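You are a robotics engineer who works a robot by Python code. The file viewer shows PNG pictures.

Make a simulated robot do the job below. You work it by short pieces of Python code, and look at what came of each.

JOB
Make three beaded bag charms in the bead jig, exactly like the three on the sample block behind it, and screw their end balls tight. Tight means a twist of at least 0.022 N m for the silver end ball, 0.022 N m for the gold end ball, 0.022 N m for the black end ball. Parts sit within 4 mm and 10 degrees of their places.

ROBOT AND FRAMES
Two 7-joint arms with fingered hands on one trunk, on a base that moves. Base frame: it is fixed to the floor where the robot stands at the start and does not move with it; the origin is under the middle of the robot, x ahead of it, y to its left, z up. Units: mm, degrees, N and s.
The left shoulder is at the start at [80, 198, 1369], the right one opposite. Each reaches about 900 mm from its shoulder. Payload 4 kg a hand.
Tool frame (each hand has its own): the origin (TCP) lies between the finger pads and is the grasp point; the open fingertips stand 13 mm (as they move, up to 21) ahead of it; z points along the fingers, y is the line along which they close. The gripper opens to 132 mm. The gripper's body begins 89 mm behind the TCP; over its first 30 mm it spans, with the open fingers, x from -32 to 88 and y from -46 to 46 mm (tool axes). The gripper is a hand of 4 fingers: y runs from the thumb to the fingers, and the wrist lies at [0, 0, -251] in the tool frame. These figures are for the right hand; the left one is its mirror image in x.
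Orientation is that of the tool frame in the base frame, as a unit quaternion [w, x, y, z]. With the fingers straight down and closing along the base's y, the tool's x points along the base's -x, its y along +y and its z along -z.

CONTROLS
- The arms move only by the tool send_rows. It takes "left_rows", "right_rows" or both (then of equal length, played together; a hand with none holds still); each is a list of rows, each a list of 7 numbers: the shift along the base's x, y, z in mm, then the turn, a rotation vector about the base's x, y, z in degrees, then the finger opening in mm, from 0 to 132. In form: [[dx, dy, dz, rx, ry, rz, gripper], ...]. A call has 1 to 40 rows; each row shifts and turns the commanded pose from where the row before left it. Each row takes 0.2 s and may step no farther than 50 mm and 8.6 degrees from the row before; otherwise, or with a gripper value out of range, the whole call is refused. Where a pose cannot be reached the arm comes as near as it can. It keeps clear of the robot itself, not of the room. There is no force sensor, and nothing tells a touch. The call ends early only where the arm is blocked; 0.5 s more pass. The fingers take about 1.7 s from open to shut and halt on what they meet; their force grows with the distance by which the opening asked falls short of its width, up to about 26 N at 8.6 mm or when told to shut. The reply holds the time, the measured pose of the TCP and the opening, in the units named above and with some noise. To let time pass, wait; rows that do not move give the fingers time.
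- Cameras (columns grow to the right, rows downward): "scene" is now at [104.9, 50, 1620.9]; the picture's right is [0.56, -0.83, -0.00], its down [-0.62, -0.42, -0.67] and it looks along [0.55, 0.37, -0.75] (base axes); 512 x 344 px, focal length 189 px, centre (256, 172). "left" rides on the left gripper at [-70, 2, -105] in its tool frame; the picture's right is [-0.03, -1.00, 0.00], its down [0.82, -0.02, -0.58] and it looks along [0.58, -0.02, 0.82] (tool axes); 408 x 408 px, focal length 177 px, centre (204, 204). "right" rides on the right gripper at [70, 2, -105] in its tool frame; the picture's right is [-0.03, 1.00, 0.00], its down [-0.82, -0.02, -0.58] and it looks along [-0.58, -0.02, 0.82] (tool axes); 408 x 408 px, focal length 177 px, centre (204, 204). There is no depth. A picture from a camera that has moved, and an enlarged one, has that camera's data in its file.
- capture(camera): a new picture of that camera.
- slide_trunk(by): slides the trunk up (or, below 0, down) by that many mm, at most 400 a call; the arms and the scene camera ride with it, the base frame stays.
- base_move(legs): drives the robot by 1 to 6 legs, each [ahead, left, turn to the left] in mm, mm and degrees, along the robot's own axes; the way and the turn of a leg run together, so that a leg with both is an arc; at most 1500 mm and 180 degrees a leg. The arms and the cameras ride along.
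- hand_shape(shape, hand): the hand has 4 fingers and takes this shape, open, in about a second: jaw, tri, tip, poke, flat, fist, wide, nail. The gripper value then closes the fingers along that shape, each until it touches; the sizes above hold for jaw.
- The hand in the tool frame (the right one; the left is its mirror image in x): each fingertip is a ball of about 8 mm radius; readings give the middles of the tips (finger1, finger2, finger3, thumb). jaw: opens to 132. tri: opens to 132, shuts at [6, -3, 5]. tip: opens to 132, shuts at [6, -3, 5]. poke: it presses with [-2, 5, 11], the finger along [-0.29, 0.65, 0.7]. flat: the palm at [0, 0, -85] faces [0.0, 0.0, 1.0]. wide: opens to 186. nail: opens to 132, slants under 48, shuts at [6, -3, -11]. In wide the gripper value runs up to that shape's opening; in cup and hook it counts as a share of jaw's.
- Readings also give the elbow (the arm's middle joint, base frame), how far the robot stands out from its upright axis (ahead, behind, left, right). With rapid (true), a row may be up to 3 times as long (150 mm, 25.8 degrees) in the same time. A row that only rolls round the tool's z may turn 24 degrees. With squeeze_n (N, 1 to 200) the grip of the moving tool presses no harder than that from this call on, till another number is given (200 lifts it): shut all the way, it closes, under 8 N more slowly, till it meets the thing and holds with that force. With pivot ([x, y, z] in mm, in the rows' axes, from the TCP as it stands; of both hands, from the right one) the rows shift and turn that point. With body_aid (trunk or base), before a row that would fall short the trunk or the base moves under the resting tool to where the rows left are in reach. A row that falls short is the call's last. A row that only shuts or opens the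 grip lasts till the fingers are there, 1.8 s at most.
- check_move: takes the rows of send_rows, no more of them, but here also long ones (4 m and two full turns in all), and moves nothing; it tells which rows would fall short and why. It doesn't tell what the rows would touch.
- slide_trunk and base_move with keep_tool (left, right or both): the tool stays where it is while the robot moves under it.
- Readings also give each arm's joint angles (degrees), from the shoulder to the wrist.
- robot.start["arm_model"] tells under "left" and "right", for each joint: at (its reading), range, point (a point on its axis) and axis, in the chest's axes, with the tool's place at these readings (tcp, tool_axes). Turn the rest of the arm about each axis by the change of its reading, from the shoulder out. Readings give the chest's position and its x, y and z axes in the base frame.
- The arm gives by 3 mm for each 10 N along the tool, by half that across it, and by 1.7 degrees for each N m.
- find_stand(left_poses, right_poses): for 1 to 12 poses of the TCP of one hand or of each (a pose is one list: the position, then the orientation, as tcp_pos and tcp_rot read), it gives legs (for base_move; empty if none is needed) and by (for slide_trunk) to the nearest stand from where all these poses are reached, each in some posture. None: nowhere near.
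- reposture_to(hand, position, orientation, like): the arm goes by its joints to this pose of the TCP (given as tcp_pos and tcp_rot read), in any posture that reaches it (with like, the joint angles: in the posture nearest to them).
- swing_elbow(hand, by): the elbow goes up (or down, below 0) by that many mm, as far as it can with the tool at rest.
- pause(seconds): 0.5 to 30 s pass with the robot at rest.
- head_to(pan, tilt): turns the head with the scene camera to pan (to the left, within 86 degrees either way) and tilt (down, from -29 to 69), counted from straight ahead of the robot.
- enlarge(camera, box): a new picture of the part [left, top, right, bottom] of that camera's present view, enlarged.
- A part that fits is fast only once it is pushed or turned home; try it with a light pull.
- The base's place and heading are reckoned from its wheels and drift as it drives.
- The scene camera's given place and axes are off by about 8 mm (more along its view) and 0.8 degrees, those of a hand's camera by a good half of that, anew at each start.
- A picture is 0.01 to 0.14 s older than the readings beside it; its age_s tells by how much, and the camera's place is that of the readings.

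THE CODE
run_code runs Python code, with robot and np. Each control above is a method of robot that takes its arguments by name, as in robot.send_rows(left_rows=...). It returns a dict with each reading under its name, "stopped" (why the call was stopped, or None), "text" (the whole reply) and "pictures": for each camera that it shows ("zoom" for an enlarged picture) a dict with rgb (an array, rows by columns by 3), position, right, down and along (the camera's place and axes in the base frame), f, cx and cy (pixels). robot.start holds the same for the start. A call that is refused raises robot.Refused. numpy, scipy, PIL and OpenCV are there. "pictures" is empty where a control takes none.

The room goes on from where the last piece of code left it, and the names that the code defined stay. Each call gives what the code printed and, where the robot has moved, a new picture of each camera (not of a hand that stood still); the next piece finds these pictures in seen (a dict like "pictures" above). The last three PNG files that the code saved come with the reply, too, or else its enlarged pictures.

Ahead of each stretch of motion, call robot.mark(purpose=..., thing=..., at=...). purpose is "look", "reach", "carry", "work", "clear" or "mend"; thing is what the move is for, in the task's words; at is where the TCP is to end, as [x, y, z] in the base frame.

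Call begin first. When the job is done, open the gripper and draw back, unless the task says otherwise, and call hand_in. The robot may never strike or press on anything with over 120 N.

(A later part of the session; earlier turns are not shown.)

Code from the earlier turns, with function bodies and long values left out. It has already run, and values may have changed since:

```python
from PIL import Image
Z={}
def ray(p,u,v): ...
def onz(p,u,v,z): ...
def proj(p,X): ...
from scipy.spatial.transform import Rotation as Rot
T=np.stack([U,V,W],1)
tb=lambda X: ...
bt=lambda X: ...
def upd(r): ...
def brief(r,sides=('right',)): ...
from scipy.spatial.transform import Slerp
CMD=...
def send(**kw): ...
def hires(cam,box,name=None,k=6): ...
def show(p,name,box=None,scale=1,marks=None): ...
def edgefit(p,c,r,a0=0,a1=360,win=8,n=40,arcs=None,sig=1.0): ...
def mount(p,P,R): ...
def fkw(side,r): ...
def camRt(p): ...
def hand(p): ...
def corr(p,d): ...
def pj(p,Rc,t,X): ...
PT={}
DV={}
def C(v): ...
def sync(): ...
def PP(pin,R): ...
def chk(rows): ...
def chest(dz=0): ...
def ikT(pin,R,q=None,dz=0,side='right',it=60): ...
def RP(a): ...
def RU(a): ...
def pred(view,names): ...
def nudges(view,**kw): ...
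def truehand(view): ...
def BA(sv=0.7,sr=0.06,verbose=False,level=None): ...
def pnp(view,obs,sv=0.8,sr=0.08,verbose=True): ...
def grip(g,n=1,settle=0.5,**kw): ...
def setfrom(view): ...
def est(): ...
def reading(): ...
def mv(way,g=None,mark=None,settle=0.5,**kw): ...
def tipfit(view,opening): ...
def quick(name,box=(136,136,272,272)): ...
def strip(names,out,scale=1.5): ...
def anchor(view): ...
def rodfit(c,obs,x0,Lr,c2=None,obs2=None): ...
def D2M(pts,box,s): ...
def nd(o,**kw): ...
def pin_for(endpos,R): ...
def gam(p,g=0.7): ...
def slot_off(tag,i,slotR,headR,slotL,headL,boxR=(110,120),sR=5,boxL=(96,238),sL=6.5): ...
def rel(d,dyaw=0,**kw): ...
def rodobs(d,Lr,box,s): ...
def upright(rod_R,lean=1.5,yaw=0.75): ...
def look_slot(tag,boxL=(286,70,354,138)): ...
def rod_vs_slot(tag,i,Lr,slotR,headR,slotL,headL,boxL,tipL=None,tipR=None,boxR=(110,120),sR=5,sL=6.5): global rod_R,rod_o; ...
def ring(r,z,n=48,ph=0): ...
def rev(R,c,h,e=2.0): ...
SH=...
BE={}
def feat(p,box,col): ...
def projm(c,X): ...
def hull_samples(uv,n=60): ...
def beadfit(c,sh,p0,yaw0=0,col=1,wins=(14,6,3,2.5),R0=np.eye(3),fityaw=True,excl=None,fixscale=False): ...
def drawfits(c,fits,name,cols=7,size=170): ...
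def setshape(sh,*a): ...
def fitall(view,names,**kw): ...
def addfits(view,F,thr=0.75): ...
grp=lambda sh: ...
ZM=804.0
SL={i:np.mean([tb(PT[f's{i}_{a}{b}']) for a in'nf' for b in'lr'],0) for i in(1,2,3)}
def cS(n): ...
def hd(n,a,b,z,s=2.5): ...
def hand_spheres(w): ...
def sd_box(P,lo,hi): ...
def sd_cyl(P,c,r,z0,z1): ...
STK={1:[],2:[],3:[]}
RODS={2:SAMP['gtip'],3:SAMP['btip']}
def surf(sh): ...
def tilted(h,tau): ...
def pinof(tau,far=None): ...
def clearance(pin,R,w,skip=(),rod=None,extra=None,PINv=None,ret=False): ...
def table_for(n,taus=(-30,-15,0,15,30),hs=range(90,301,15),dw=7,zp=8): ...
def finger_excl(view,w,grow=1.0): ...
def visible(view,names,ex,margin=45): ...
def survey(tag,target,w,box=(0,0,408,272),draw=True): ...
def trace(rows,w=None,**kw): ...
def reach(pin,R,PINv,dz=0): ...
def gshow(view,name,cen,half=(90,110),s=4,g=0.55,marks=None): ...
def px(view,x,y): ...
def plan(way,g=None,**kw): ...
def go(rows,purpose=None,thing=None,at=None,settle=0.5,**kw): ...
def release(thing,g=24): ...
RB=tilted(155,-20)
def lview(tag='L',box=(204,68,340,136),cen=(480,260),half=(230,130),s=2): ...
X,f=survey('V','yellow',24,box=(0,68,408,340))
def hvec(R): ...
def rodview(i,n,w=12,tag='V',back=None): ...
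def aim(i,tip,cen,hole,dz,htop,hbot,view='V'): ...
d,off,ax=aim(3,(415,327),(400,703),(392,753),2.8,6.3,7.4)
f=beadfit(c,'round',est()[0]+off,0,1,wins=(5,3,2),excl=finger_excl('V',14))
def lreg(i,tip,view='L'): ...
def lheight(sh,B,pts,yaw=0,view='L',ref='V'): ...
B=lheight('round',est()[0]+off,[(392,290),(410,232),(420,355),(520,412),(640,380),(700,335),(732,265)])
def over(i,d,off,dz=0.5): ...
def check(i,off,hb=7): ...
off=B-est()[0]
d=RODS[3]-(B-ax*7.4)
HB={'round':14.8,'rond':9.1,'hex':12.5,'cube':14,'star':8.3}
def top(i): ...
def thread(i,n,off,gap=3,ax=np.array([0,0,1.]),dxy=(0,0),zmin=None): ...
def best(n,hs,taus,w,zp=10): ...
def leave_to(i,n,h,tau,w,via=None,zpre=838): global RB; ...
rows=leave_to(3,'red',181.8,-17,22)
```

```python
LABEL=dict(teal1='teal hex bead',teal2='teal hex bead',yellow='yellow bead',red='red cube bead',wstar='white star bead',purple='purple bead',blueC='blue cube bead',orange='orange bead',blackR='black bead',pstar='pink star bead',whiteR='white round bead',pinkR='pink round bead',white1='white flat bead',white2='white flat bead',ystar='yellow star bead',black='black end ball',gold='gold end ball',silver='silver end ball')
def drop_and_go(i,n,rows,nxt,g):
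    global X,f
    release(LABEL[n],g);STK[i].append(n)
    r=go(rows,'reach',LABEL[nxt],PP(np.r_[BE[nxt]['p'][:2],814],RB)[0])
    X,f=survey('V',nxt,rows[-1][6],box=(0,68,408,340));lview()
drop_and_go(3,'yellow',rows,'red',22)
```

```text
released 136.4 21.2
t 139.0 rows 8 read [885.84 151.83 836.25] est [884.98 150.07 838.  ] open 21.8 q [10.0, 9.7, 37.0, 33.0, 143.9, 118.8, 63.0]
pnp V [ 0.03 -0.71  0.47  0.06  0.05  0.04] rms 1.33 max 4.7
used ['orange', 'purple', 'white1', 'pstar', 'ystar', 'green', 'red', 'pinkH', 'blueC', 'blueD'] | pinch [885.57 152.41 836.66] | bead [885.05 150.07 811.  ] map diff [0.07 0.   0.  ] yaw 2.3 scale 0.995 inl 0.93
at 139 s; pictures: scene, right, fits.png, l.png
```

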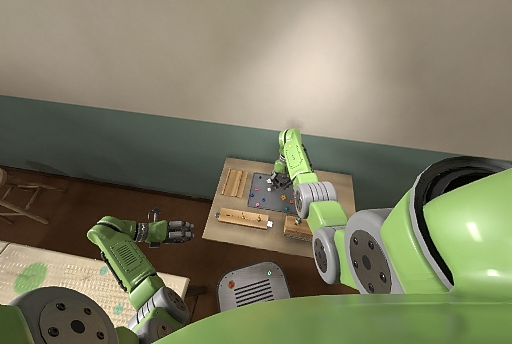

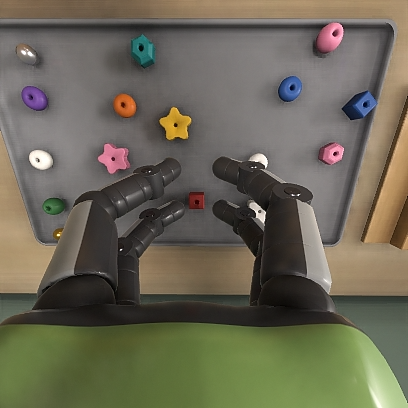

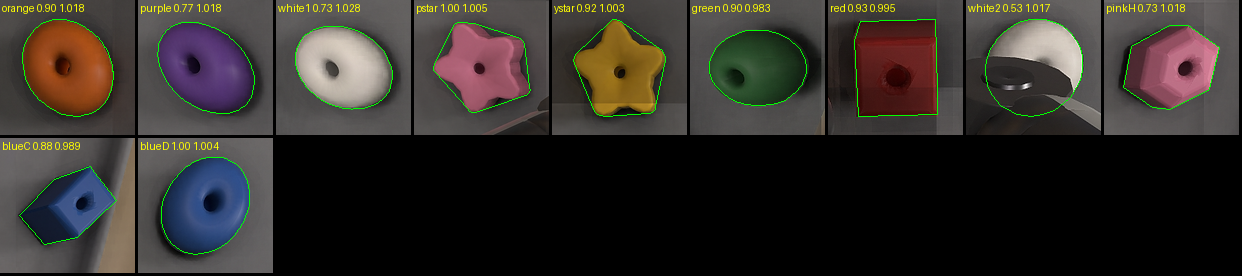

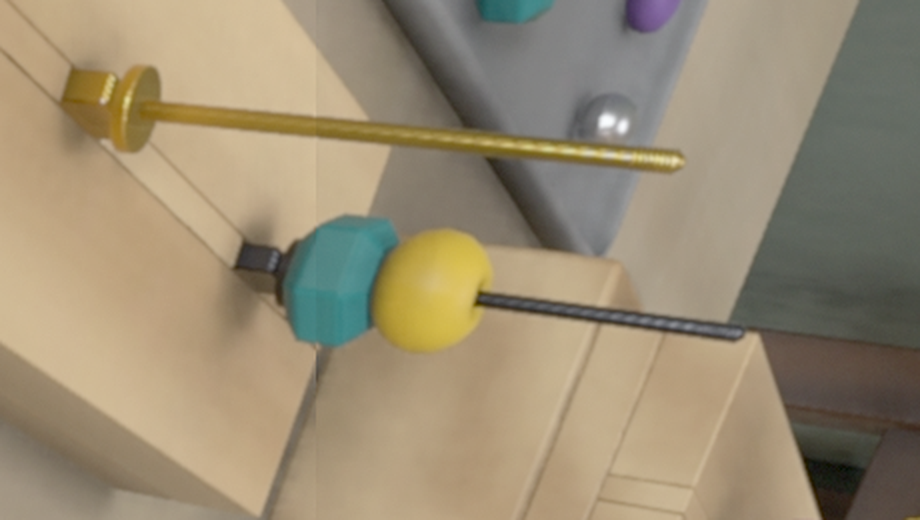

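```python
def descend(n,z=814.3,dxy=(0,0),R=None):
    global X,f
    w=CMD['right'][2]
    r=go(plan([(np.r_[X[:2]+np.array(dxy),z],RB if R is None else R)],n=3))
    X,f=survey('V',n,w,box=(0,68,408,340),draw=False);pe,Re=est();c=C('V')
    gshow('V','v',proj(c,bt(X)),half=(200,150),s=2,marks={'pin':proj(c,bt(pe))});print('bead - pinch',X-pe)
descend('red')
```

```text
t 140.5 rows 3 read [886.71 151.31 815.52] est [885.05 150.07 814.3 ] open 21.8 q [10.2, 12.3, 31.8, 32.3, 146.8, 113.3, 65.5]
pnp V [-0.21 -0.82 -0.46  0.03  0.08  0.05] rms 1.91 max 5.7
used ['orange', 'white1', 'pstar', 'ystar', 'green', 'red', 'pinkH', 'blueC', 'blueD'] | pinch [885.34 150.58 814.78] | bead [885.01 149.94 811.  ] map diff [ 0.04 -0.13  0.  ] yaw 2.0 scale 0.985 inl 0.80
bead - pinch [-0.33 -0.65 -3.78]
at 141 s; pictures: scene, right, v.png
```

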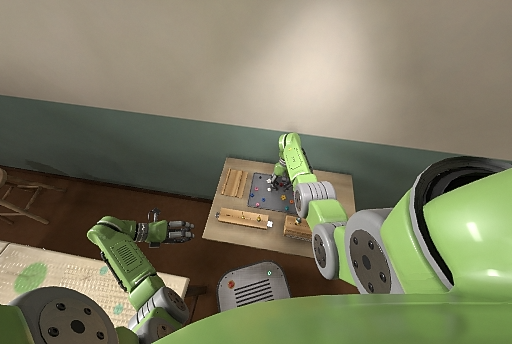

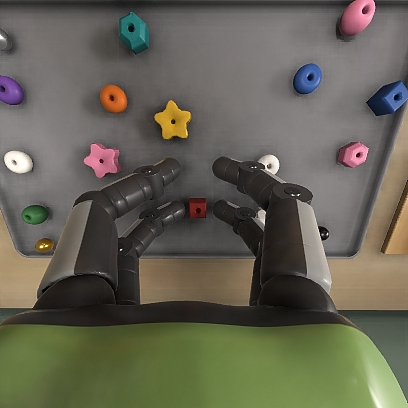

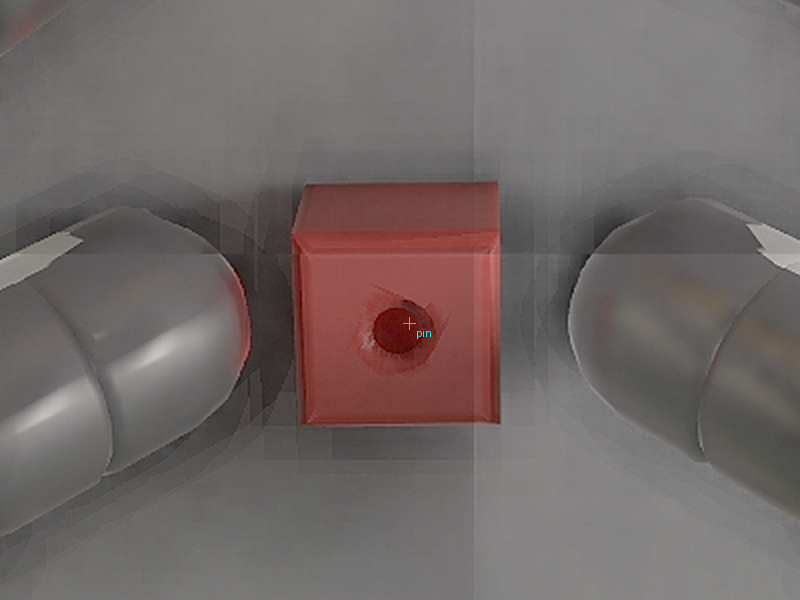

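```python
def pinch_lift(n,g,i,RT,sq=3,shift=None):
    global held
    rows=[[0,0,0,0,0,0,g]]
    if shift is not None: rows=[[*map(float,T@np.array(shift)),0,0,0,CMD['right'][2]],[0,0,0,0,0,0,CMD['right'][2]]]+rows
    r=send(right_rows=rows,squeeze_n=sq);print('closed',r['clock'],r['right_opening'],r['right_fingertips'])
    hires('right',[136,136,272,272],'G0');anchor('G0')
    pe,Re=est();BE[n]['on']=False;BE[n]['off']=np.r_[X[:2],BE[n]['p'][2]]-pe
    r=go(plan([(pe+[0,0,28],Re)],n=4),'carry',LABEL[n],PP(np.r_[SL[i][:2],top(i)+14],RT)[0]);print(r['right_fingertips'])
    hires('right',[136,136,272,272],'G1');anchor('G1')
    cen=proj(C('G1'),bt(est()[0]+BE[n]['off']))
    gshow('G0','g0',cen,half=(125,110),s=2);gshow('G1','g1',cen,half=(125,110),s=2)
    a,b=Image.open('g0.png'),Image.open('g1.png');M=Image.new('RGB',(a.width*2+4,a.height));M.paste(a,(0,0));M.paste(b,(a.width+4,0));M.save('g.png')
    import os;os.remove('g0.png');os.remove('g1.png')
RT=tilted(182.3,-17)
pinch_lift('red',9,3,RT)
```

```text
closed 142.5 10.2 [[17.9, 10.0, 4.2], [-17.9, 13.0, 4.9], [-17.9, -14.2, 5.1], [17.5, -11.1, 4.2]]
t 144.3 rows 4 read [885.91 150.58 842.36] est [885.34 150.58 842.78] open 8.8 q [10.3, 8.5, 38.2, 34.2, 143.1, 120.1, 62.0]
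[[18.4, 11.8, 5.1], [-17.8, 13.0, 5.8], [-17.6, -12.4, 4.7], [18.4, -12.5, 4.9]]
at 144 s; pictures: scene, right, g.png
```

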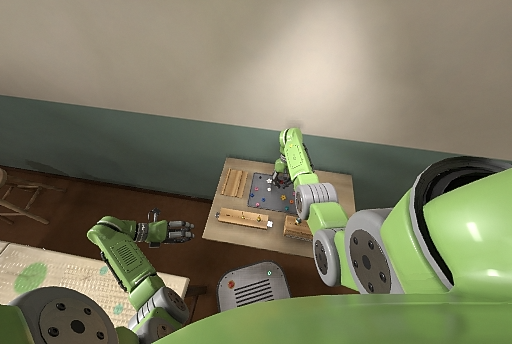

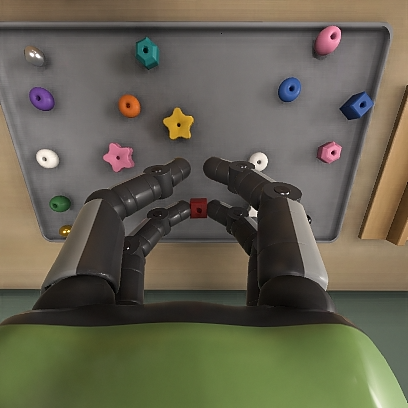

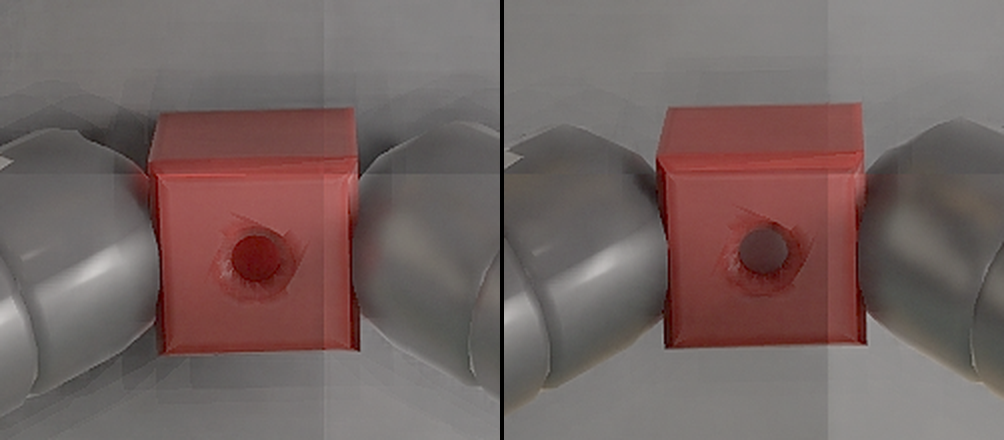

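```python
def carry(i,n,RT,via=None,back=14,up=16.5,send_=True):
    pe,Re=est();end=RODS[i]-back*hvec(RT)+[0,0,up]
    if via is None:
        m=pe*0.4+end*0.6;m[2]=end[2]-8;m[0]=max(m[0],775);via=[(m,Slerp([0,1],Rot.from_matrix([Re,RT]))(0.65).as_matrix())]
    rows=plan(via+[(end,RT)],vmax=32);tr=trace(rows,rod=i);print(len(rows),min(tr))
    if min(tr)[0]<5: print(tr);raise RuntimeError('tight')
    if send_: go(rows);rodview(i,n)
    return rows
rows=carry(3,'red',RT)
```

```text
9 (19, 'wall')
t 147.1 rows 9 read [695.71 228.03 917.41] est [694.66 228.88 917.  ] open 8.8 q [-12.6, -35.6, 67.4, 64.1, 135.1, 141.3, 72.9]
pnp V [ 0.22 -1.45 -0.13  0.02 -0.01  0.05] rms 0.75 max 2.1
used ['wstar', 'white2', 'pinkH', 'blueC', 'blueD', 'pinkR'] pinch [693.68 228.15 917.8 ]
at 147 s; pictures: scene, right, v.png, l.png
```

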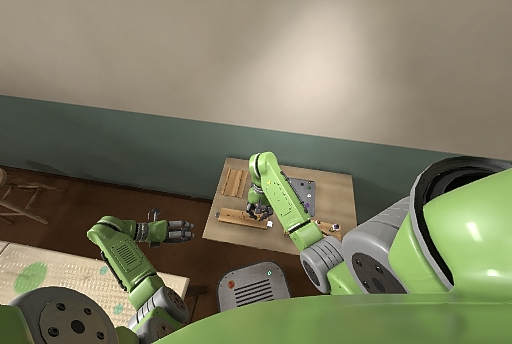

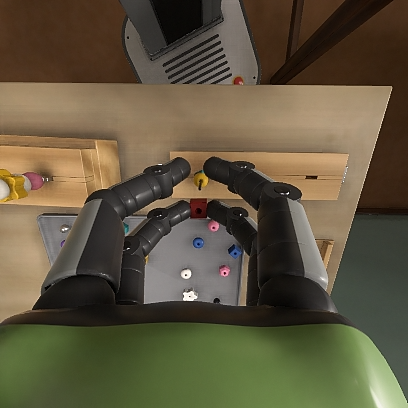

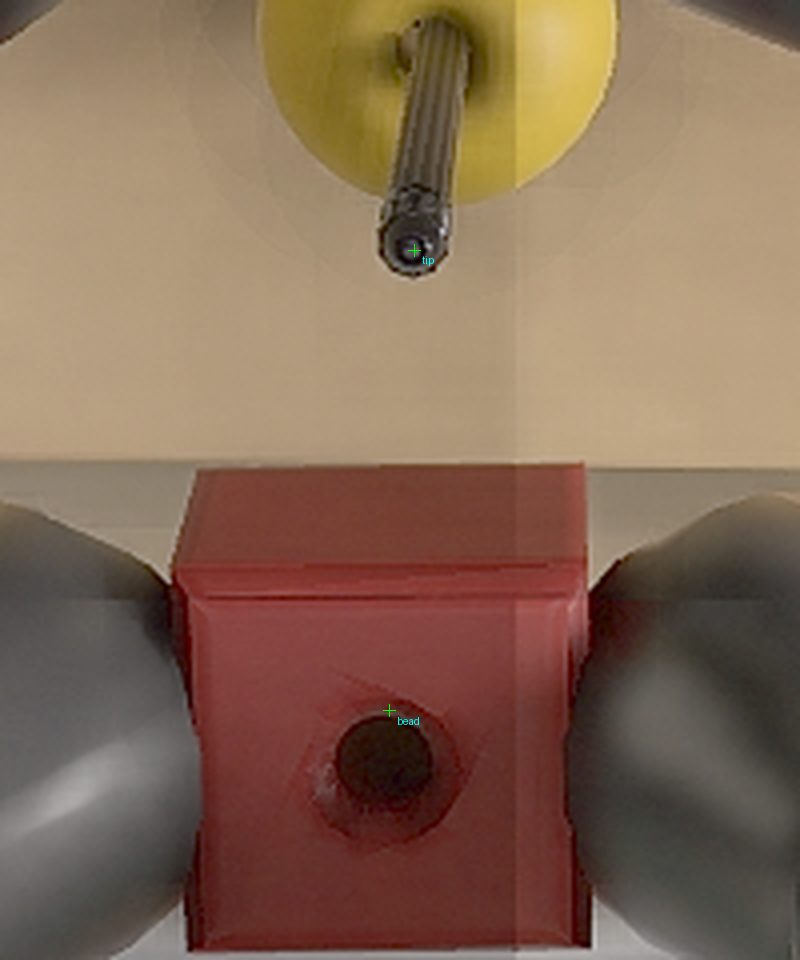

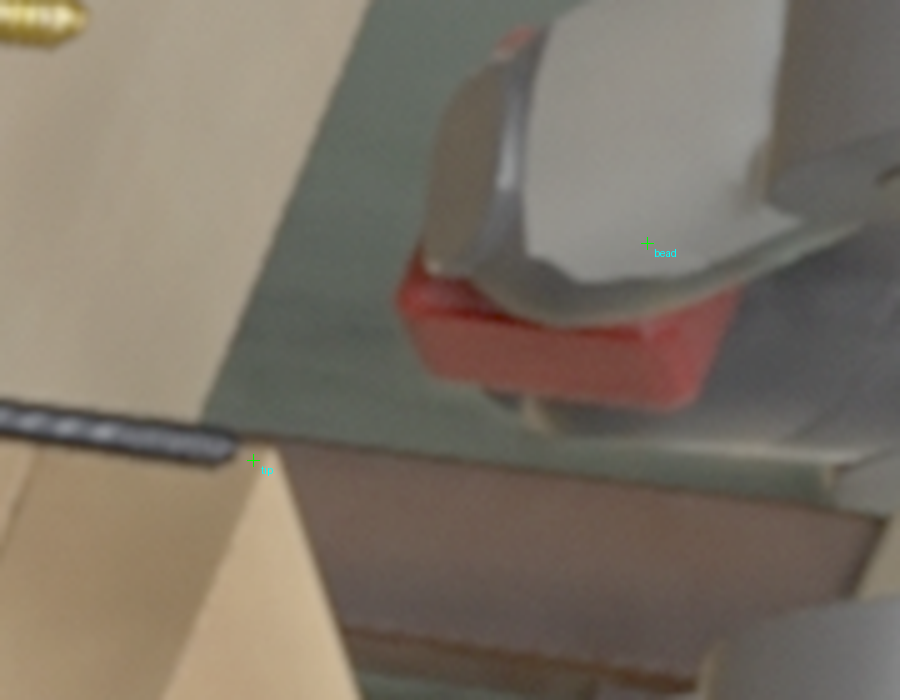

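```python
def aim2(i,n,tip,hole=None,htop=None,yaw=0,view='V'):
    global off,ax
    c=C(view);pe,Re=est();b=BE[n];hb=HB[b['sh']]/2
    t_=tb(onz(c,*px(view,*tip),RODS[i][2]));print('tip',t_,'moved',t_-RODS[i]);RODS[i]=t_
    f=beadfit(c,b['sh'],pe+[0,0,b['off'][2]],yaw,b['col'],wins=(12,6,3,2),excl=finger_excl(view,SH[b['sh']]['w']-2,1.03))
    B=tb(onz(c,*proj(c,bt(f['p'])),pe[2]+b['off'][2]));ax=np.array([0,0,1.])
    if hole is not None:
        htop=htop or hb-1.2;ax=(tb(onz(c,*px(view,*hole),B[2]+htop))-B)/htop
    off=B-pe;d=t_-(B-ax*hb);drawfits(c,{n:f},'fits',size=260)
    print('bead',B,'off',off,'yaw %.1f scale %.3f inl %.2f'%(f['yaw'],f['scale'],f['inl']),'lean',np.degrees(ax[:2]),'shift',d);return d
d=aim2(3,'red',(411,249),(384,762),yaw=2.5)
over(3,d,off,dz=-1.5)
```

```text
tip [680.63 228.19 900.5 ] moved [-0.05 -0.13  0.  ]
bead [693.67 228.12 914.03] off [-0.01 -0.03 -3.78] yaw 2.4 scale 0.979 inl 0.58 lean [1.16 0.28] shift [-12.9    0.1   -6.53]
t 148.6 rows 3 read [683.58 230.37 913.51] est [680.78 228.25 916.3 ] open 8.6 q [-14.1, -37.2, 66.6, 66.4, 136.0, 140.6, 74.9]
pnp V [-0.32 -0.7  -0.69 -0.01 -0.02  0.  ] rms 0.61 max 1.7
used ['white2', 'pinkH', 'blueC', 'blueD', 'pinkR'] bead - tip [ 1.23  1.21 10.62]
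at 149 s; pictures: scene, right, fits.png, v.png, l.png
```

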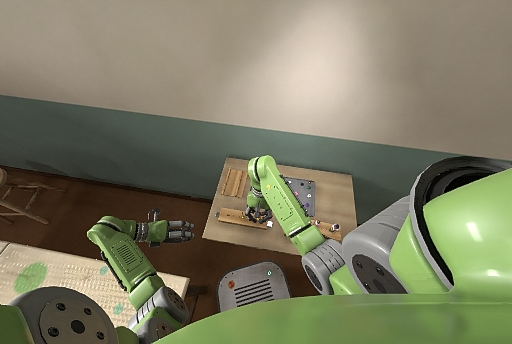

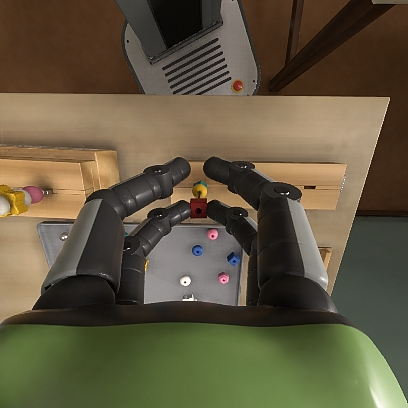

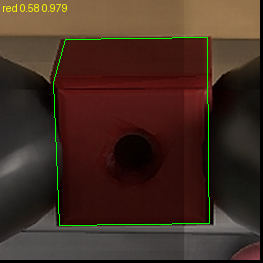

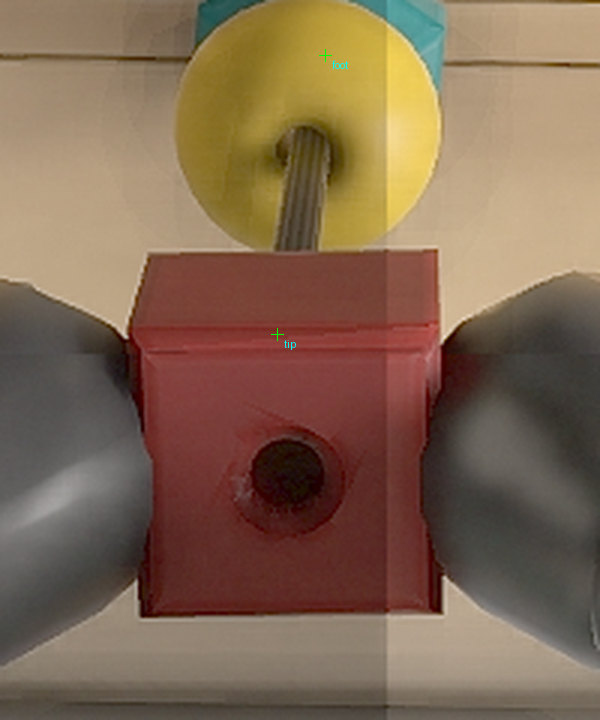

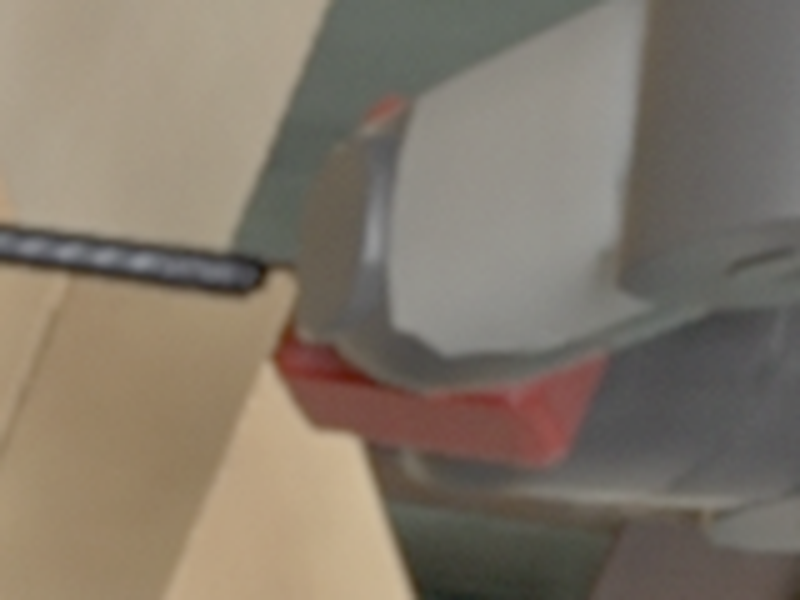

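```python
thread(3,'red',off,ax=ax)
```

```text
t 150.6 rows 6 read [681.61 227.98 877.34] est [680.74 228.41 877.08] open 8.7 q [-13.9, -33.3, 58.5, 66.3, 141.2, 132.8, 79.4]
at 151 s; pictures: scene, right, v.png, l.png
```

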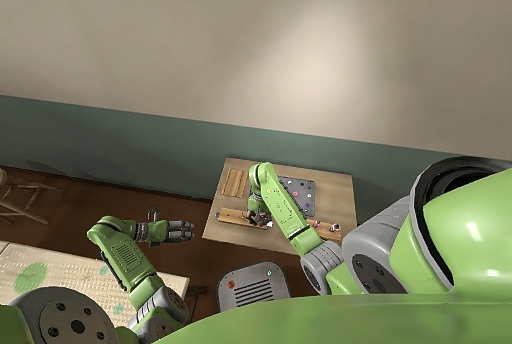

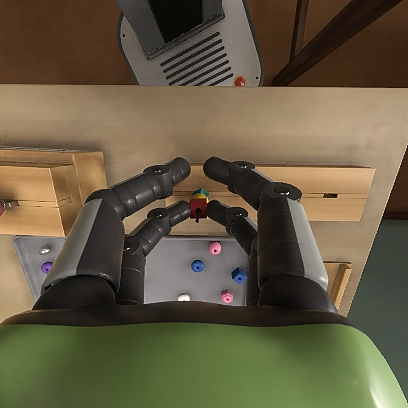

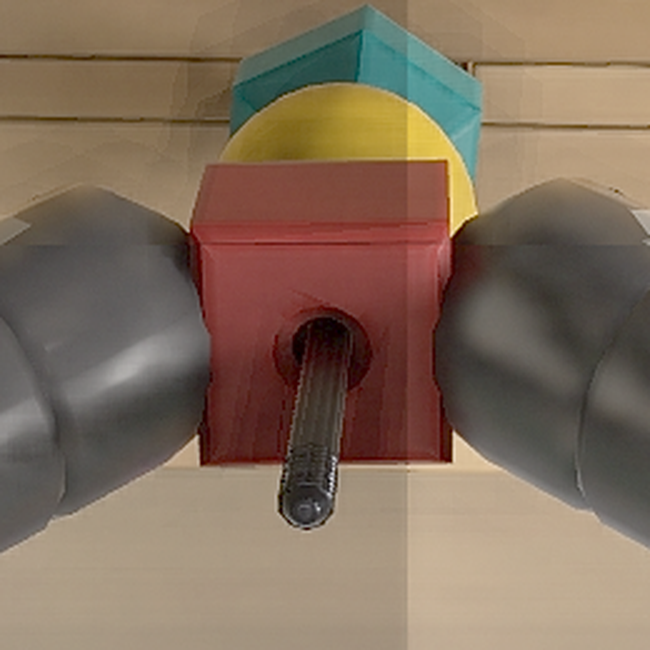

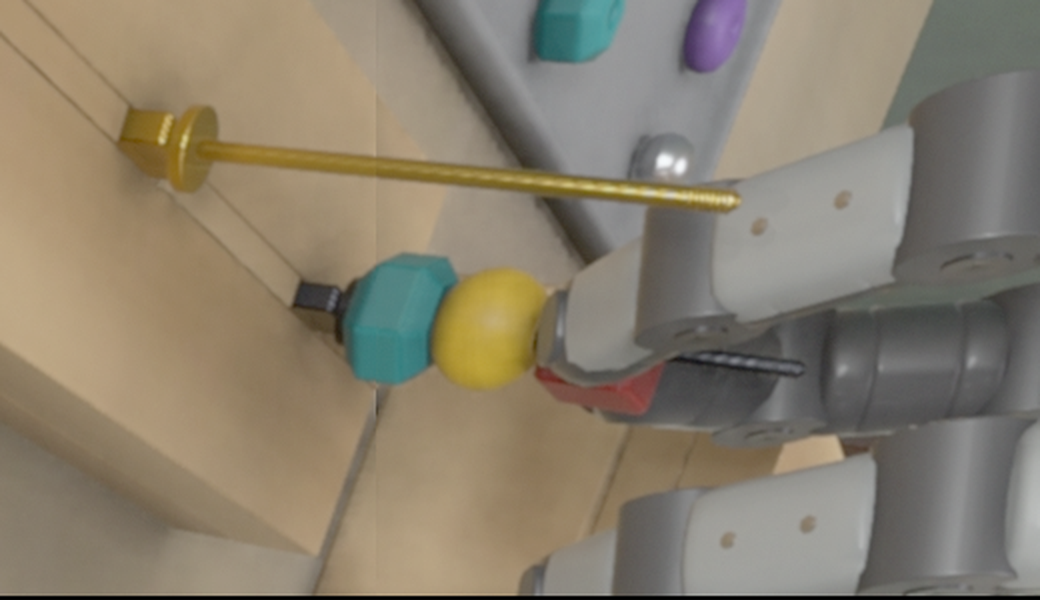

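```python
def hd(h): return np.array([np.cos(np.radians(h)),np.sin(np.radians(h)),0])
n='wstar'
for h,o in((193.6,5.4),(157.6,-5.4),(229.6,-5.4)):
  for tau in(-18,-15,-12,-9):
    print(h,tau,sorted((round(v,1),k) for k,v in clearance(np.r_[BE[n]['p'][:2],813.5]+o*hd(h),tilted(h,tau),25,PINv=pinof(tau),ret=True).items())[:4])
```

```text
193.6 -18 [(np.float64(2.5), 'wstar'), (np.float64(7.0), 'wall'), (np.float64(7.9), 'white2'), (np.float64(14.6), 'black')]
193.6 -15 [(np.float64(2.5), 'wstar'), (np.float64(6.4), 'white2'), (np.float64(15.4), 'black'), (np.float64(19.2), 'wall')]
193.6 -12 [(np.float64(2.5), 'wstar'), (np.float64(5.0), 'white2'), (np.float64(16.1), 'black'), (np.float64(23.5), 'pinkH')]
193.6 -9 [(np.float64(2.5), 'wstar'), (np.float64(3.6), 'white2'), (np.float64(16.8), 'black'), (np.float64(22.4), 'pinkH')]
157.6 -18 [(np.float64(-0.5), 'wall'), (np.float64(2.5), 'wstar'), (np.float64(5.0), 'white2'), (np.float64(12.6), 'black')]
157.6 -15 [(np.float64(2.5), 'wstar'), (np.float64(3.1), 'white2'), (np.float64(11.1), 'wall'), (np.float64(12.3), 'black')]
157.6 -12 [(np.float64(1.3), 'white2'), (np.float64(2.5), 'wstar'), (np.float64(12.0), 'black'), (np.float64(14.7), 'rim')]
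157.6 -9 [(np.float64(-0.5), 'white2'), (np.float64(2.5), 'wstar'), (np.float64(11.8), 'black'), (np.float64(15.0), 'rim')]
229.6 -18 [(np.float64(2.5), 'wstar'), (np.float64(5.1), 'white2'), (np.float64(7.9), 'rim'), (np.float64(17.2), 'wall')]
229.6 -15 [(np.float64(2.5), 'wstar'), (np.float64(3.3), 'white2'), (np.float64(8.1), 'rim'), (np.float64(23.4), 'black')]
229.6 -12 [(np.float64(1.6), 'white2'), (np.float64(2.5), 'wstar'), (np.float64(8.4), 'rim'), (np.float64(23.8), 'black')]
229.6 -9 [(np.float64(-0.1), 'white2'), (np.float64(2.5), 'wstar'), (np.float64(8.6), 'rim'), (np.float64(24.0), 'black')]
at 151 s; pictures: none, as the robot has not moved
```

```python
def leave_to(i,n,h,tau,w,via=None,zpre=838,o=0):
    global RB,OFS
    pe,Re=est();RB=tilted(h,tau);OFS=o*hd(h);pre=np.r_[BE[n]['p'][:2],zpre]+OFS
    a=pe-48*hvec(Re)+[0,0,14];way=[(a,Re)]
    if via is None:
        m=a*0.3+pre*0.7;m[2]=max(m[2],zpre+24);way.append((m,Slerp([0,1],Rot.from_matrix([Re,RB]))(0.8).as_matrix()))
    else: way+=via
    way.append((pre,RB));rows=plan(way,w);tr=trace(rows,rod=i);print(len(rows),min(tr),chk(rows))
    if min(tr)[0]<4: print(tr);raise RuntimeError('tight')
    return rows
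sync();rows=leave_to(3,'wstar',193.6,-14,26,o=5.4)
drop_and_go(3,'red',rows,'wstar',26)
```

```text
8 (15, 'rod2') True
released 151.5 26.4
t 154.1 rows 8 read [889.96 212.26 834.62] est [890.09 210.42 838.  ] open 25.9 q [1.8, 13.9, 34.1, 31.0, 144.8, 113.9, 61.6]
pnp V [0.58 0.67 0.34 0.03 0.02 0.12] rms 1.39 max 3.2
used ['pstar', 'ystar', 'blackR', 'wstar', 'white2', 'pinkH', 'blueC', 'blueD'] | pinch [889.28 211.09 836.33] | bead [895.19 211.38 808.15] map diff [-0.15 -0.31  0.  ] yaw 14.4 scale 1.007 inl 0.89
at 154 s; pictures: scene, right, fits.png, l.png
```

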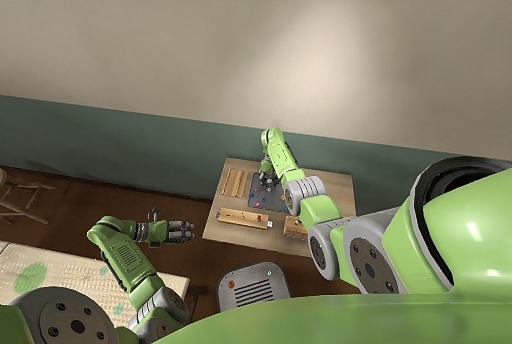

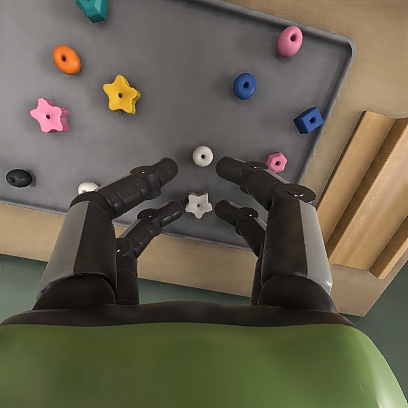

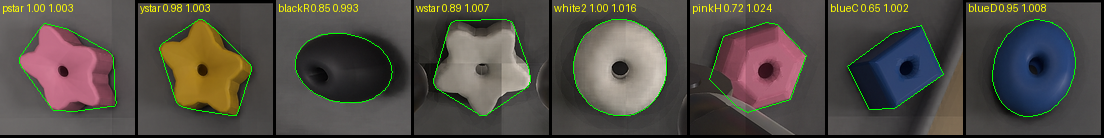

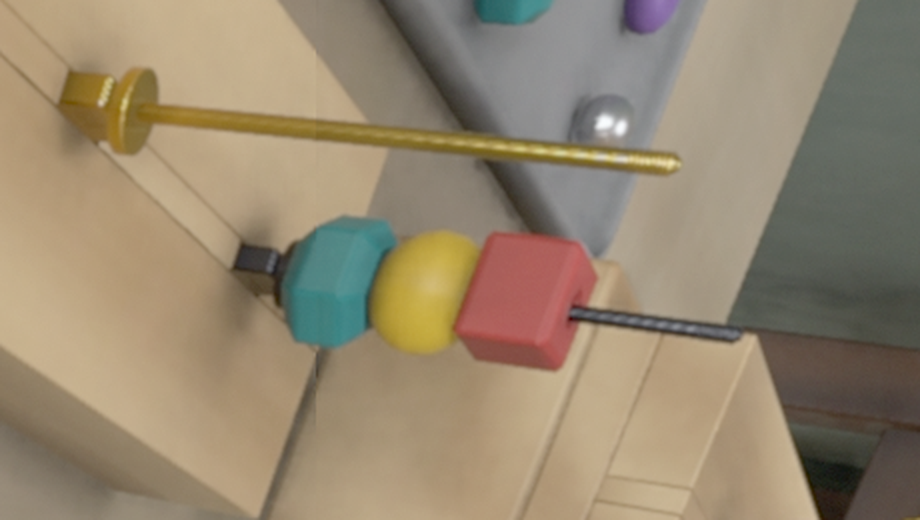

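```python
RB=tilted(194.2,-14);OFS=5.4*hd(194.2)
descend('wstar',z=812.3,dxy=OFS[:2]);print(OFS)
```

```text
t 155.5 rows 3 read [890.43 209.21 815.24] est [889.96 210.06 812.3 ] open 26.0 q [1.8, 16.8, 28.6, 30.1, 147.5, 108.2, 64.3]
pnp V [ 1.8   0.27 -0.67  0.01  0.03  0.05] rms 0.85 max 2.0
used ['pstar', 'ystar', 'wstar', 'white2', 'pinkH', 'blueC'] | pinch [889.82 210.4  814.82] | bead [895.36 211.59 808.15] map diff [ 0.02 -0.1   0.  ] yaw 14.5 scale 1.010 inl 1.00
bead - pinch [ 5.54  1.19 -6.67]
[-5.24 -1.32  0.  ]
at 158 s; pictures: scene, right, v.png
```

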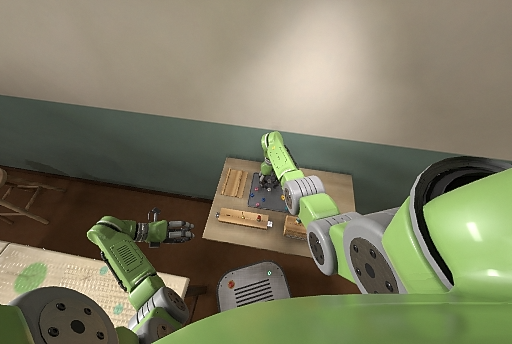

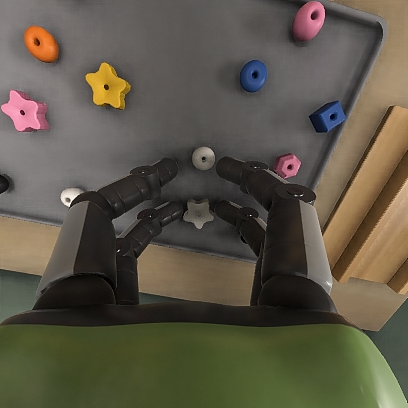

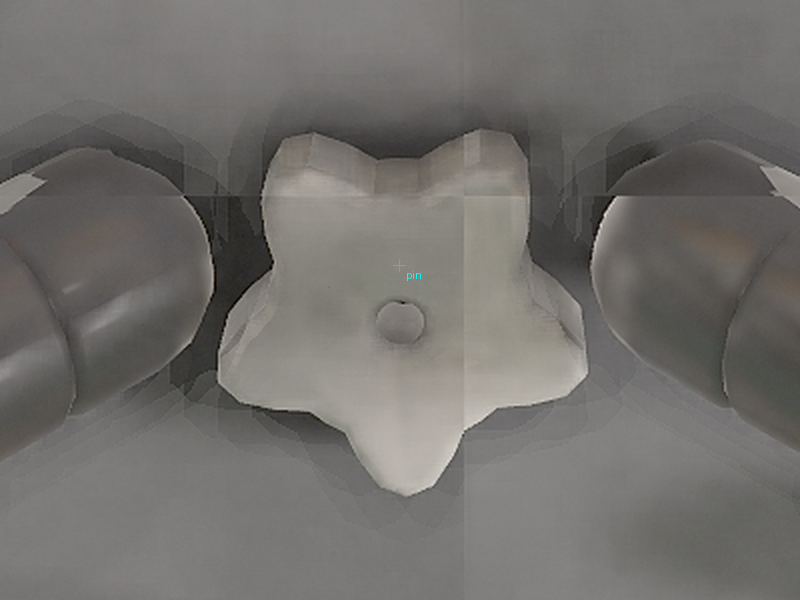

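```python
RT=tilted(179,-14)
CMD['right'][0]=CMD['right'][0]-[0,0,2.0]
pinch_lift('wstar',12,3,RT,shift=(0,0,2.0))
```

```text
closed 159.4 17.1 [[17.5, 12.2, 3.8], [-17.8, 13.8, 5.3], [-18.3, -16.6, 4.3], [18.6, -13.4, 3.5]]
t 161.3 rows 4 read [890.38 208.88 843.4 ] est [889.82 210.4  842.82] open 11.1 q [1.8, 12.2, 35.8, 32.5, 143.7, 115.6, 60.7]
[[17.8, 13.0, 6.1], [-17.8, 14.1, 4.8], [-18.2, -12.7, 5.6], [17.5, -14.3, 5.0]]
at 161 s; pictures: scene, right, g.png
```

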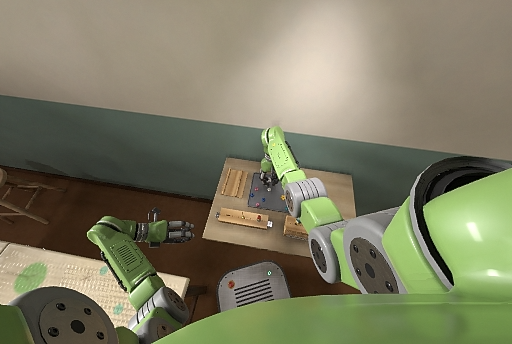

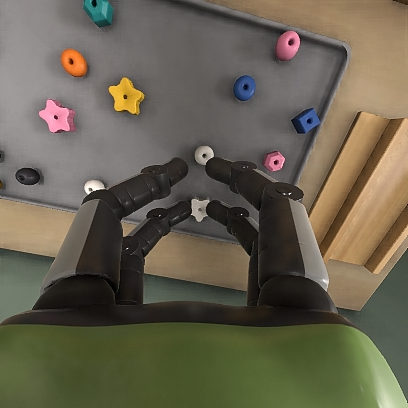

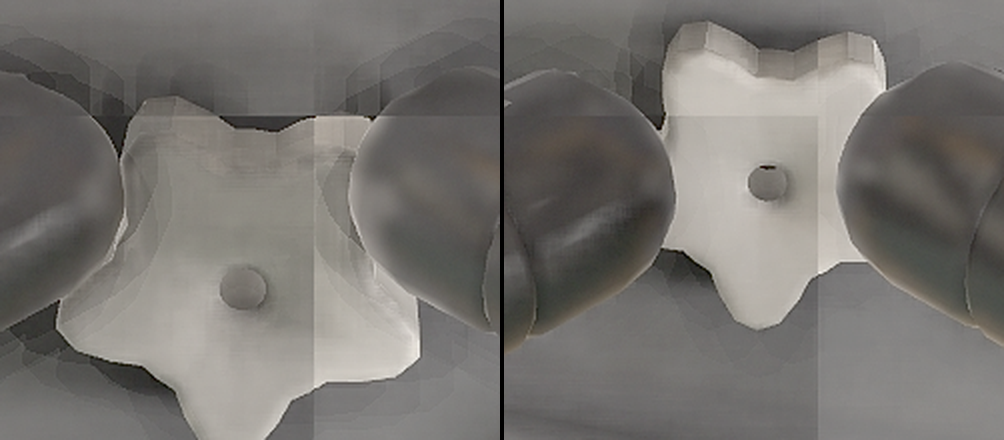

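```python
BE['wstar']['on']=True
X,f=survey('V','wstar',11,box=(0,68,408,340))
print(SH['star']['pts'][::16][:12], len(SH['star']['pts']))
c=C('V');gshow('V','v',proj(c,bt(BE['ystar']['p'])),half=(120,120),s=3)
```

```text
pnp V [ 0.51 -1.07 -0.83  0.09  0.08  0.02] rms 1.30 max 3.4
used ['pstar', 'ystar', 'blackR', 'white2', 'pinkH', 'blueC', 'blueD'] | pinch [889.42 209.91 843.55] | bead [895.25 211.29 808.15] map diff [-0.09 -0.4   0.  ] yaw 13.8 scale 1.037 inl 0.27
[[ 13.75   0.    -3.9 ]
 [  5.84  10.89  -3.9 ]
 [ -6.96   6.73  -3.9 ]
 [ -6.96  -6.73  -3.9 ]
 [  5.84 -10.89  -3.9 ]
 [ 13.75   0.     3.9 ]
 [  5.84  10.89   3.9 ]
 [ -6.96   6.73   3.9 ]
 [ -6.96  -6.73   3.9 ]
 [  5.84 -10.89   3.9 ]] 160
at 161 s; pictures: fits.png, v.png
```

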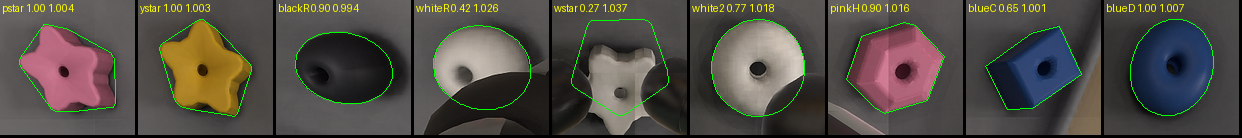

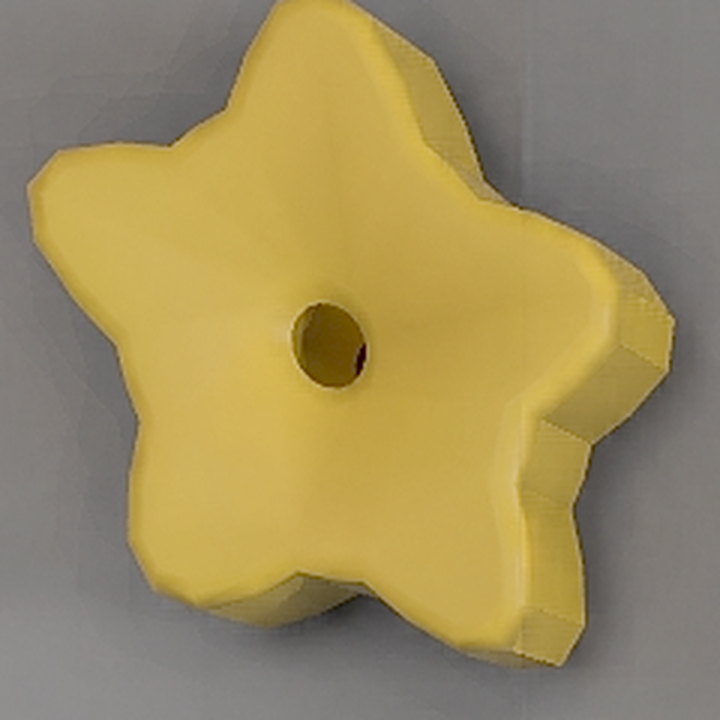

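```python
robot.mark(purpose='mend',thing='white star bead',at=[float(x) for x in PP(np.r_[BE['wstar']['p'][:2],814],RB)[0]])
r=upd(robot.hand_shape(shape='nail',hand='right'));brief(r);print(r['text'][:400])
CMD['right'][2]=r['right_opening']
hires('right',[0,68,408,340],'V');DV['V']=np.zeros(6);show('V','v',scale=0.45)
```

```text
t 162.2 stopped None chest [243.1, 291.2, 1432.4]
right [728.7, 525.4, 852.6] [-0.115, -0.313, 0.942, -0.04] open 123.2 q [1.8, 12.2, 35.8, 32.5, 143.7, 115.6, 60.7]
   tips [[17.9, 68.4, 7.7], [-18.1, 70.9, 6.8], [-17.9, -72.5, 5.7], [18.2, -70.2, 7.3]]
clock: 162.2
left_tcp_pos: [330.3, 660.1, 913.8]
left_tcp_rot: [0.156, -0.338, 0.842, -0.391]
left_opening: 19.1
left_shape: jaw
left_fingertips: [[-18.6, 18.2, 5.3], [17.7, 17.8, 5.4], [17.7, -18.1, 5.6], [-17.5, -18.5, 5.0]]
left_joint angles: [33.5, -19.0, 31.3, 76.8, 152.3, 160.0, 172.4]
left_elbow: [153.1, 495.8, 1117.0]
right_tcp_pos: [728.7, 525.4, 852.6]
right_tcp_rot: [-0.115, -0.313, 0.9
at 162 s; pictures: scene, right, v.png
```

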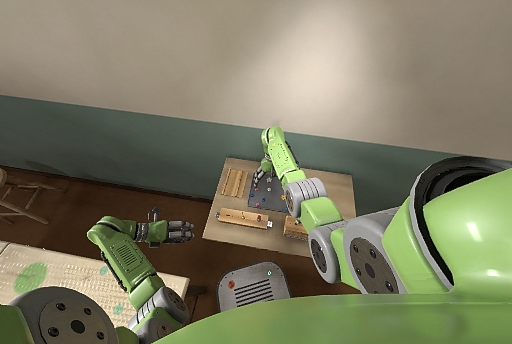

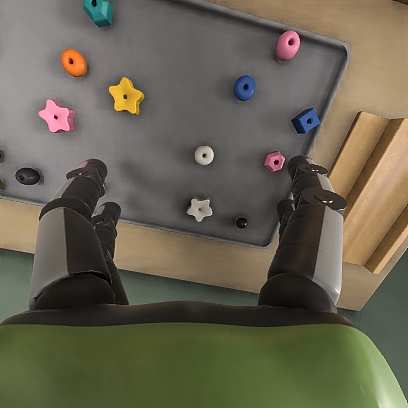

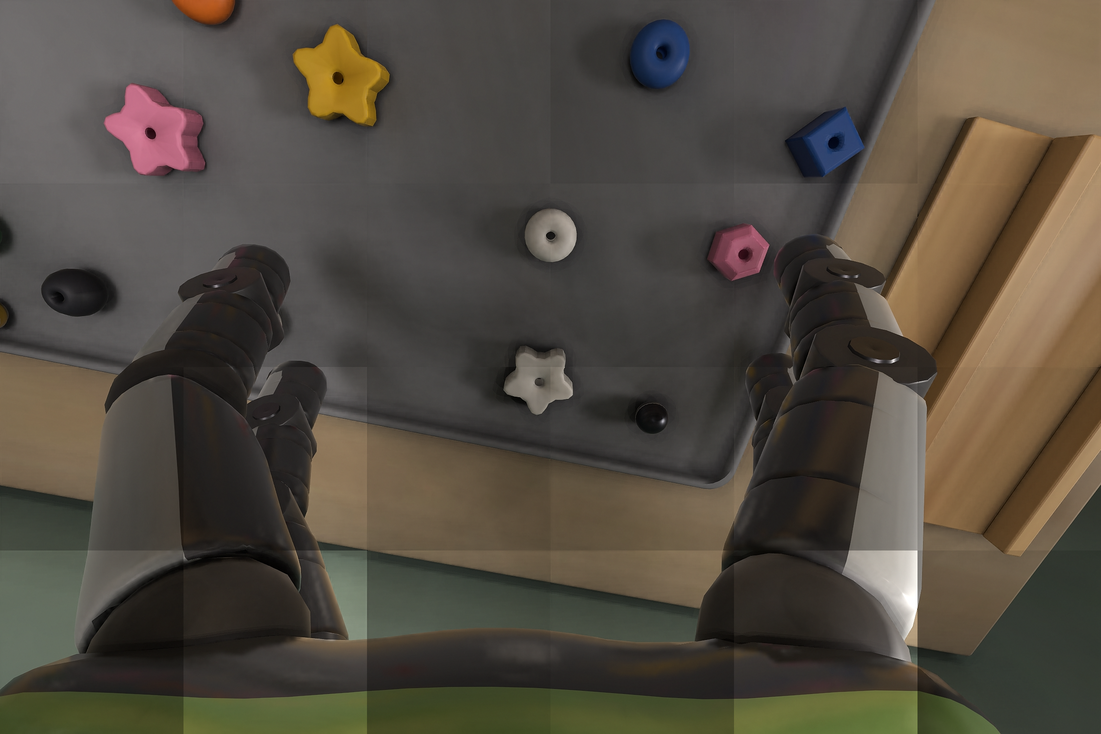

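```python
BE['wstar']['p'][:2]+=[7,2]
X,f=survey('V','wstar',130,box=(0,68,408,340))
BE['wstar']['p'][:2]=X[:2];BE['wstar']['yaw']=f['yaw'];PT['c_wstar']=bt(BE['wstar']['p'])
r=send(right_rows=[[0,0,0,0,0,0,28]],squeeze_n=200);r=upd(robot.pause(seconds=0.5));brief(r)
hires('right',[68,136,340,272],'N');DV['N']=DV['V'].copy();show('N','n',scale=0.7)
```

```text
pnp V [ 0.83 -1.07 -0.46  0.19  0.03 -0.03] rms 8.94 max 37.3
used ['pstar', 'ystar', 'blackR', 'wstar', 'white2', 'pinkH', 'blueC', 'blueD', 'black'] | pinch [889.39 210.1  843.11] | bead [902.07 213.08 808.15] map diff [-0.27 -0.61  0.  ] yaw 8.8 scale 1.002 inl 1.00
t 165.3 stopped None chest [243.1, 291.2, 1432.4]
right [728.7, 525.4, 852.6] [-0.115, -0.313, 0.942, -0.04] open 27.4 q [1.8, 12.2, 35.8, 32.5, 143.7, 115.6, 60.7]
   tips [[17.4, 22.3, -11.1], [-18.2, 22.4, -11.0], [-18.7, -21.7, -11.4], [17.7, -22.0, -10.8]]
at 165 s; pictures: scene, right, fits.png, n.png
```

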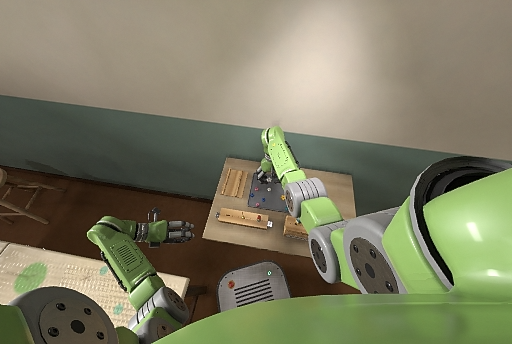

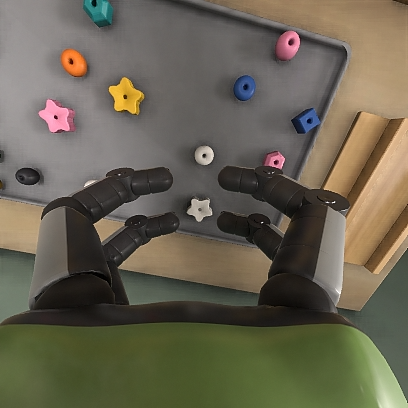

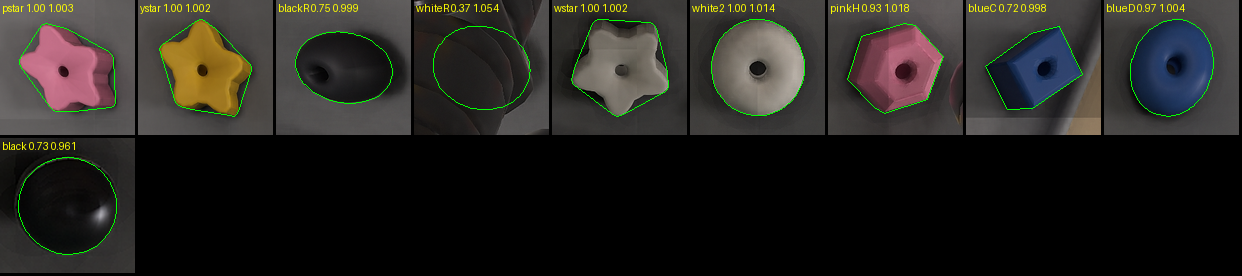

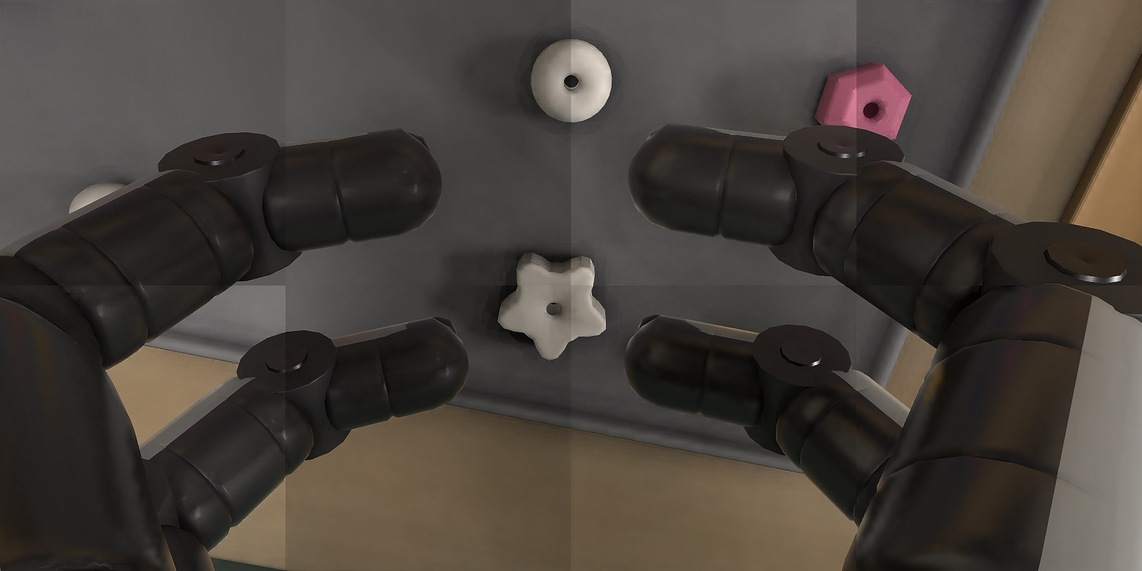

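```python
P,R=truehand('N');c=C('N')
def onx(px_,x):
    o,d=ray(c,px_[0]/0.7,px_[1]/0.7);o=R.T@(o-P);d=R.T@d;return o+d*(x-o[0])/d[0]
for nm,q,x in(('k1 nearL',(219,157),28.5),('k1 nearR',(843,148),28.5),('k2 nearR',(1085,260),30),('k1 farL',(286,360),-7.5),('k1 farR',(801,356),-7.5),('tipext L',(442,180),18),('tipext R',(628,178),18),('tipext fL',(469,362),-18),('tipext fR',(625,362),-18),('nail L',(421,136),22),('nail R',(650,132),22),('nail fL',(452,321),-14),('nail fR',(641,319),-14)):
    print(nm,onx(q,x))
Z['Ng']=dict(Z['N'],rgb=(255*(Z['N']['rgb']/255.)**0.5).astype(np.uint8));show('Ng','n',box=(420,130,1130,640),scale=1.6)
```

```text
k1 nearL [ 28.5  -40.73 -22.9 ]
k1 nearR [ 28.5   40.39 -22.79]
k2 nearR [ 30.    54.62 -51.95]
k1 farL [ -7.5  -40.92 -21.49]
k1 farR [ -7.5   41.   -21.92]
tipext L [ 18.   -14.71  -9.6 ]
tipext R [18.   13.68 -9.77]
tipext fL [-18.   -13.9  -10.33]
tipext fR [-18.    14.09 -10.8 ]
nail L [ 22.   -18.64  -2.18]
nail R [22.   17.52 -1.89]
nail fL [-14.   -17.45  -3.4 ]
nail fR [-14.    17.36  -3.47]
at 165 s; pictures: n.png
```

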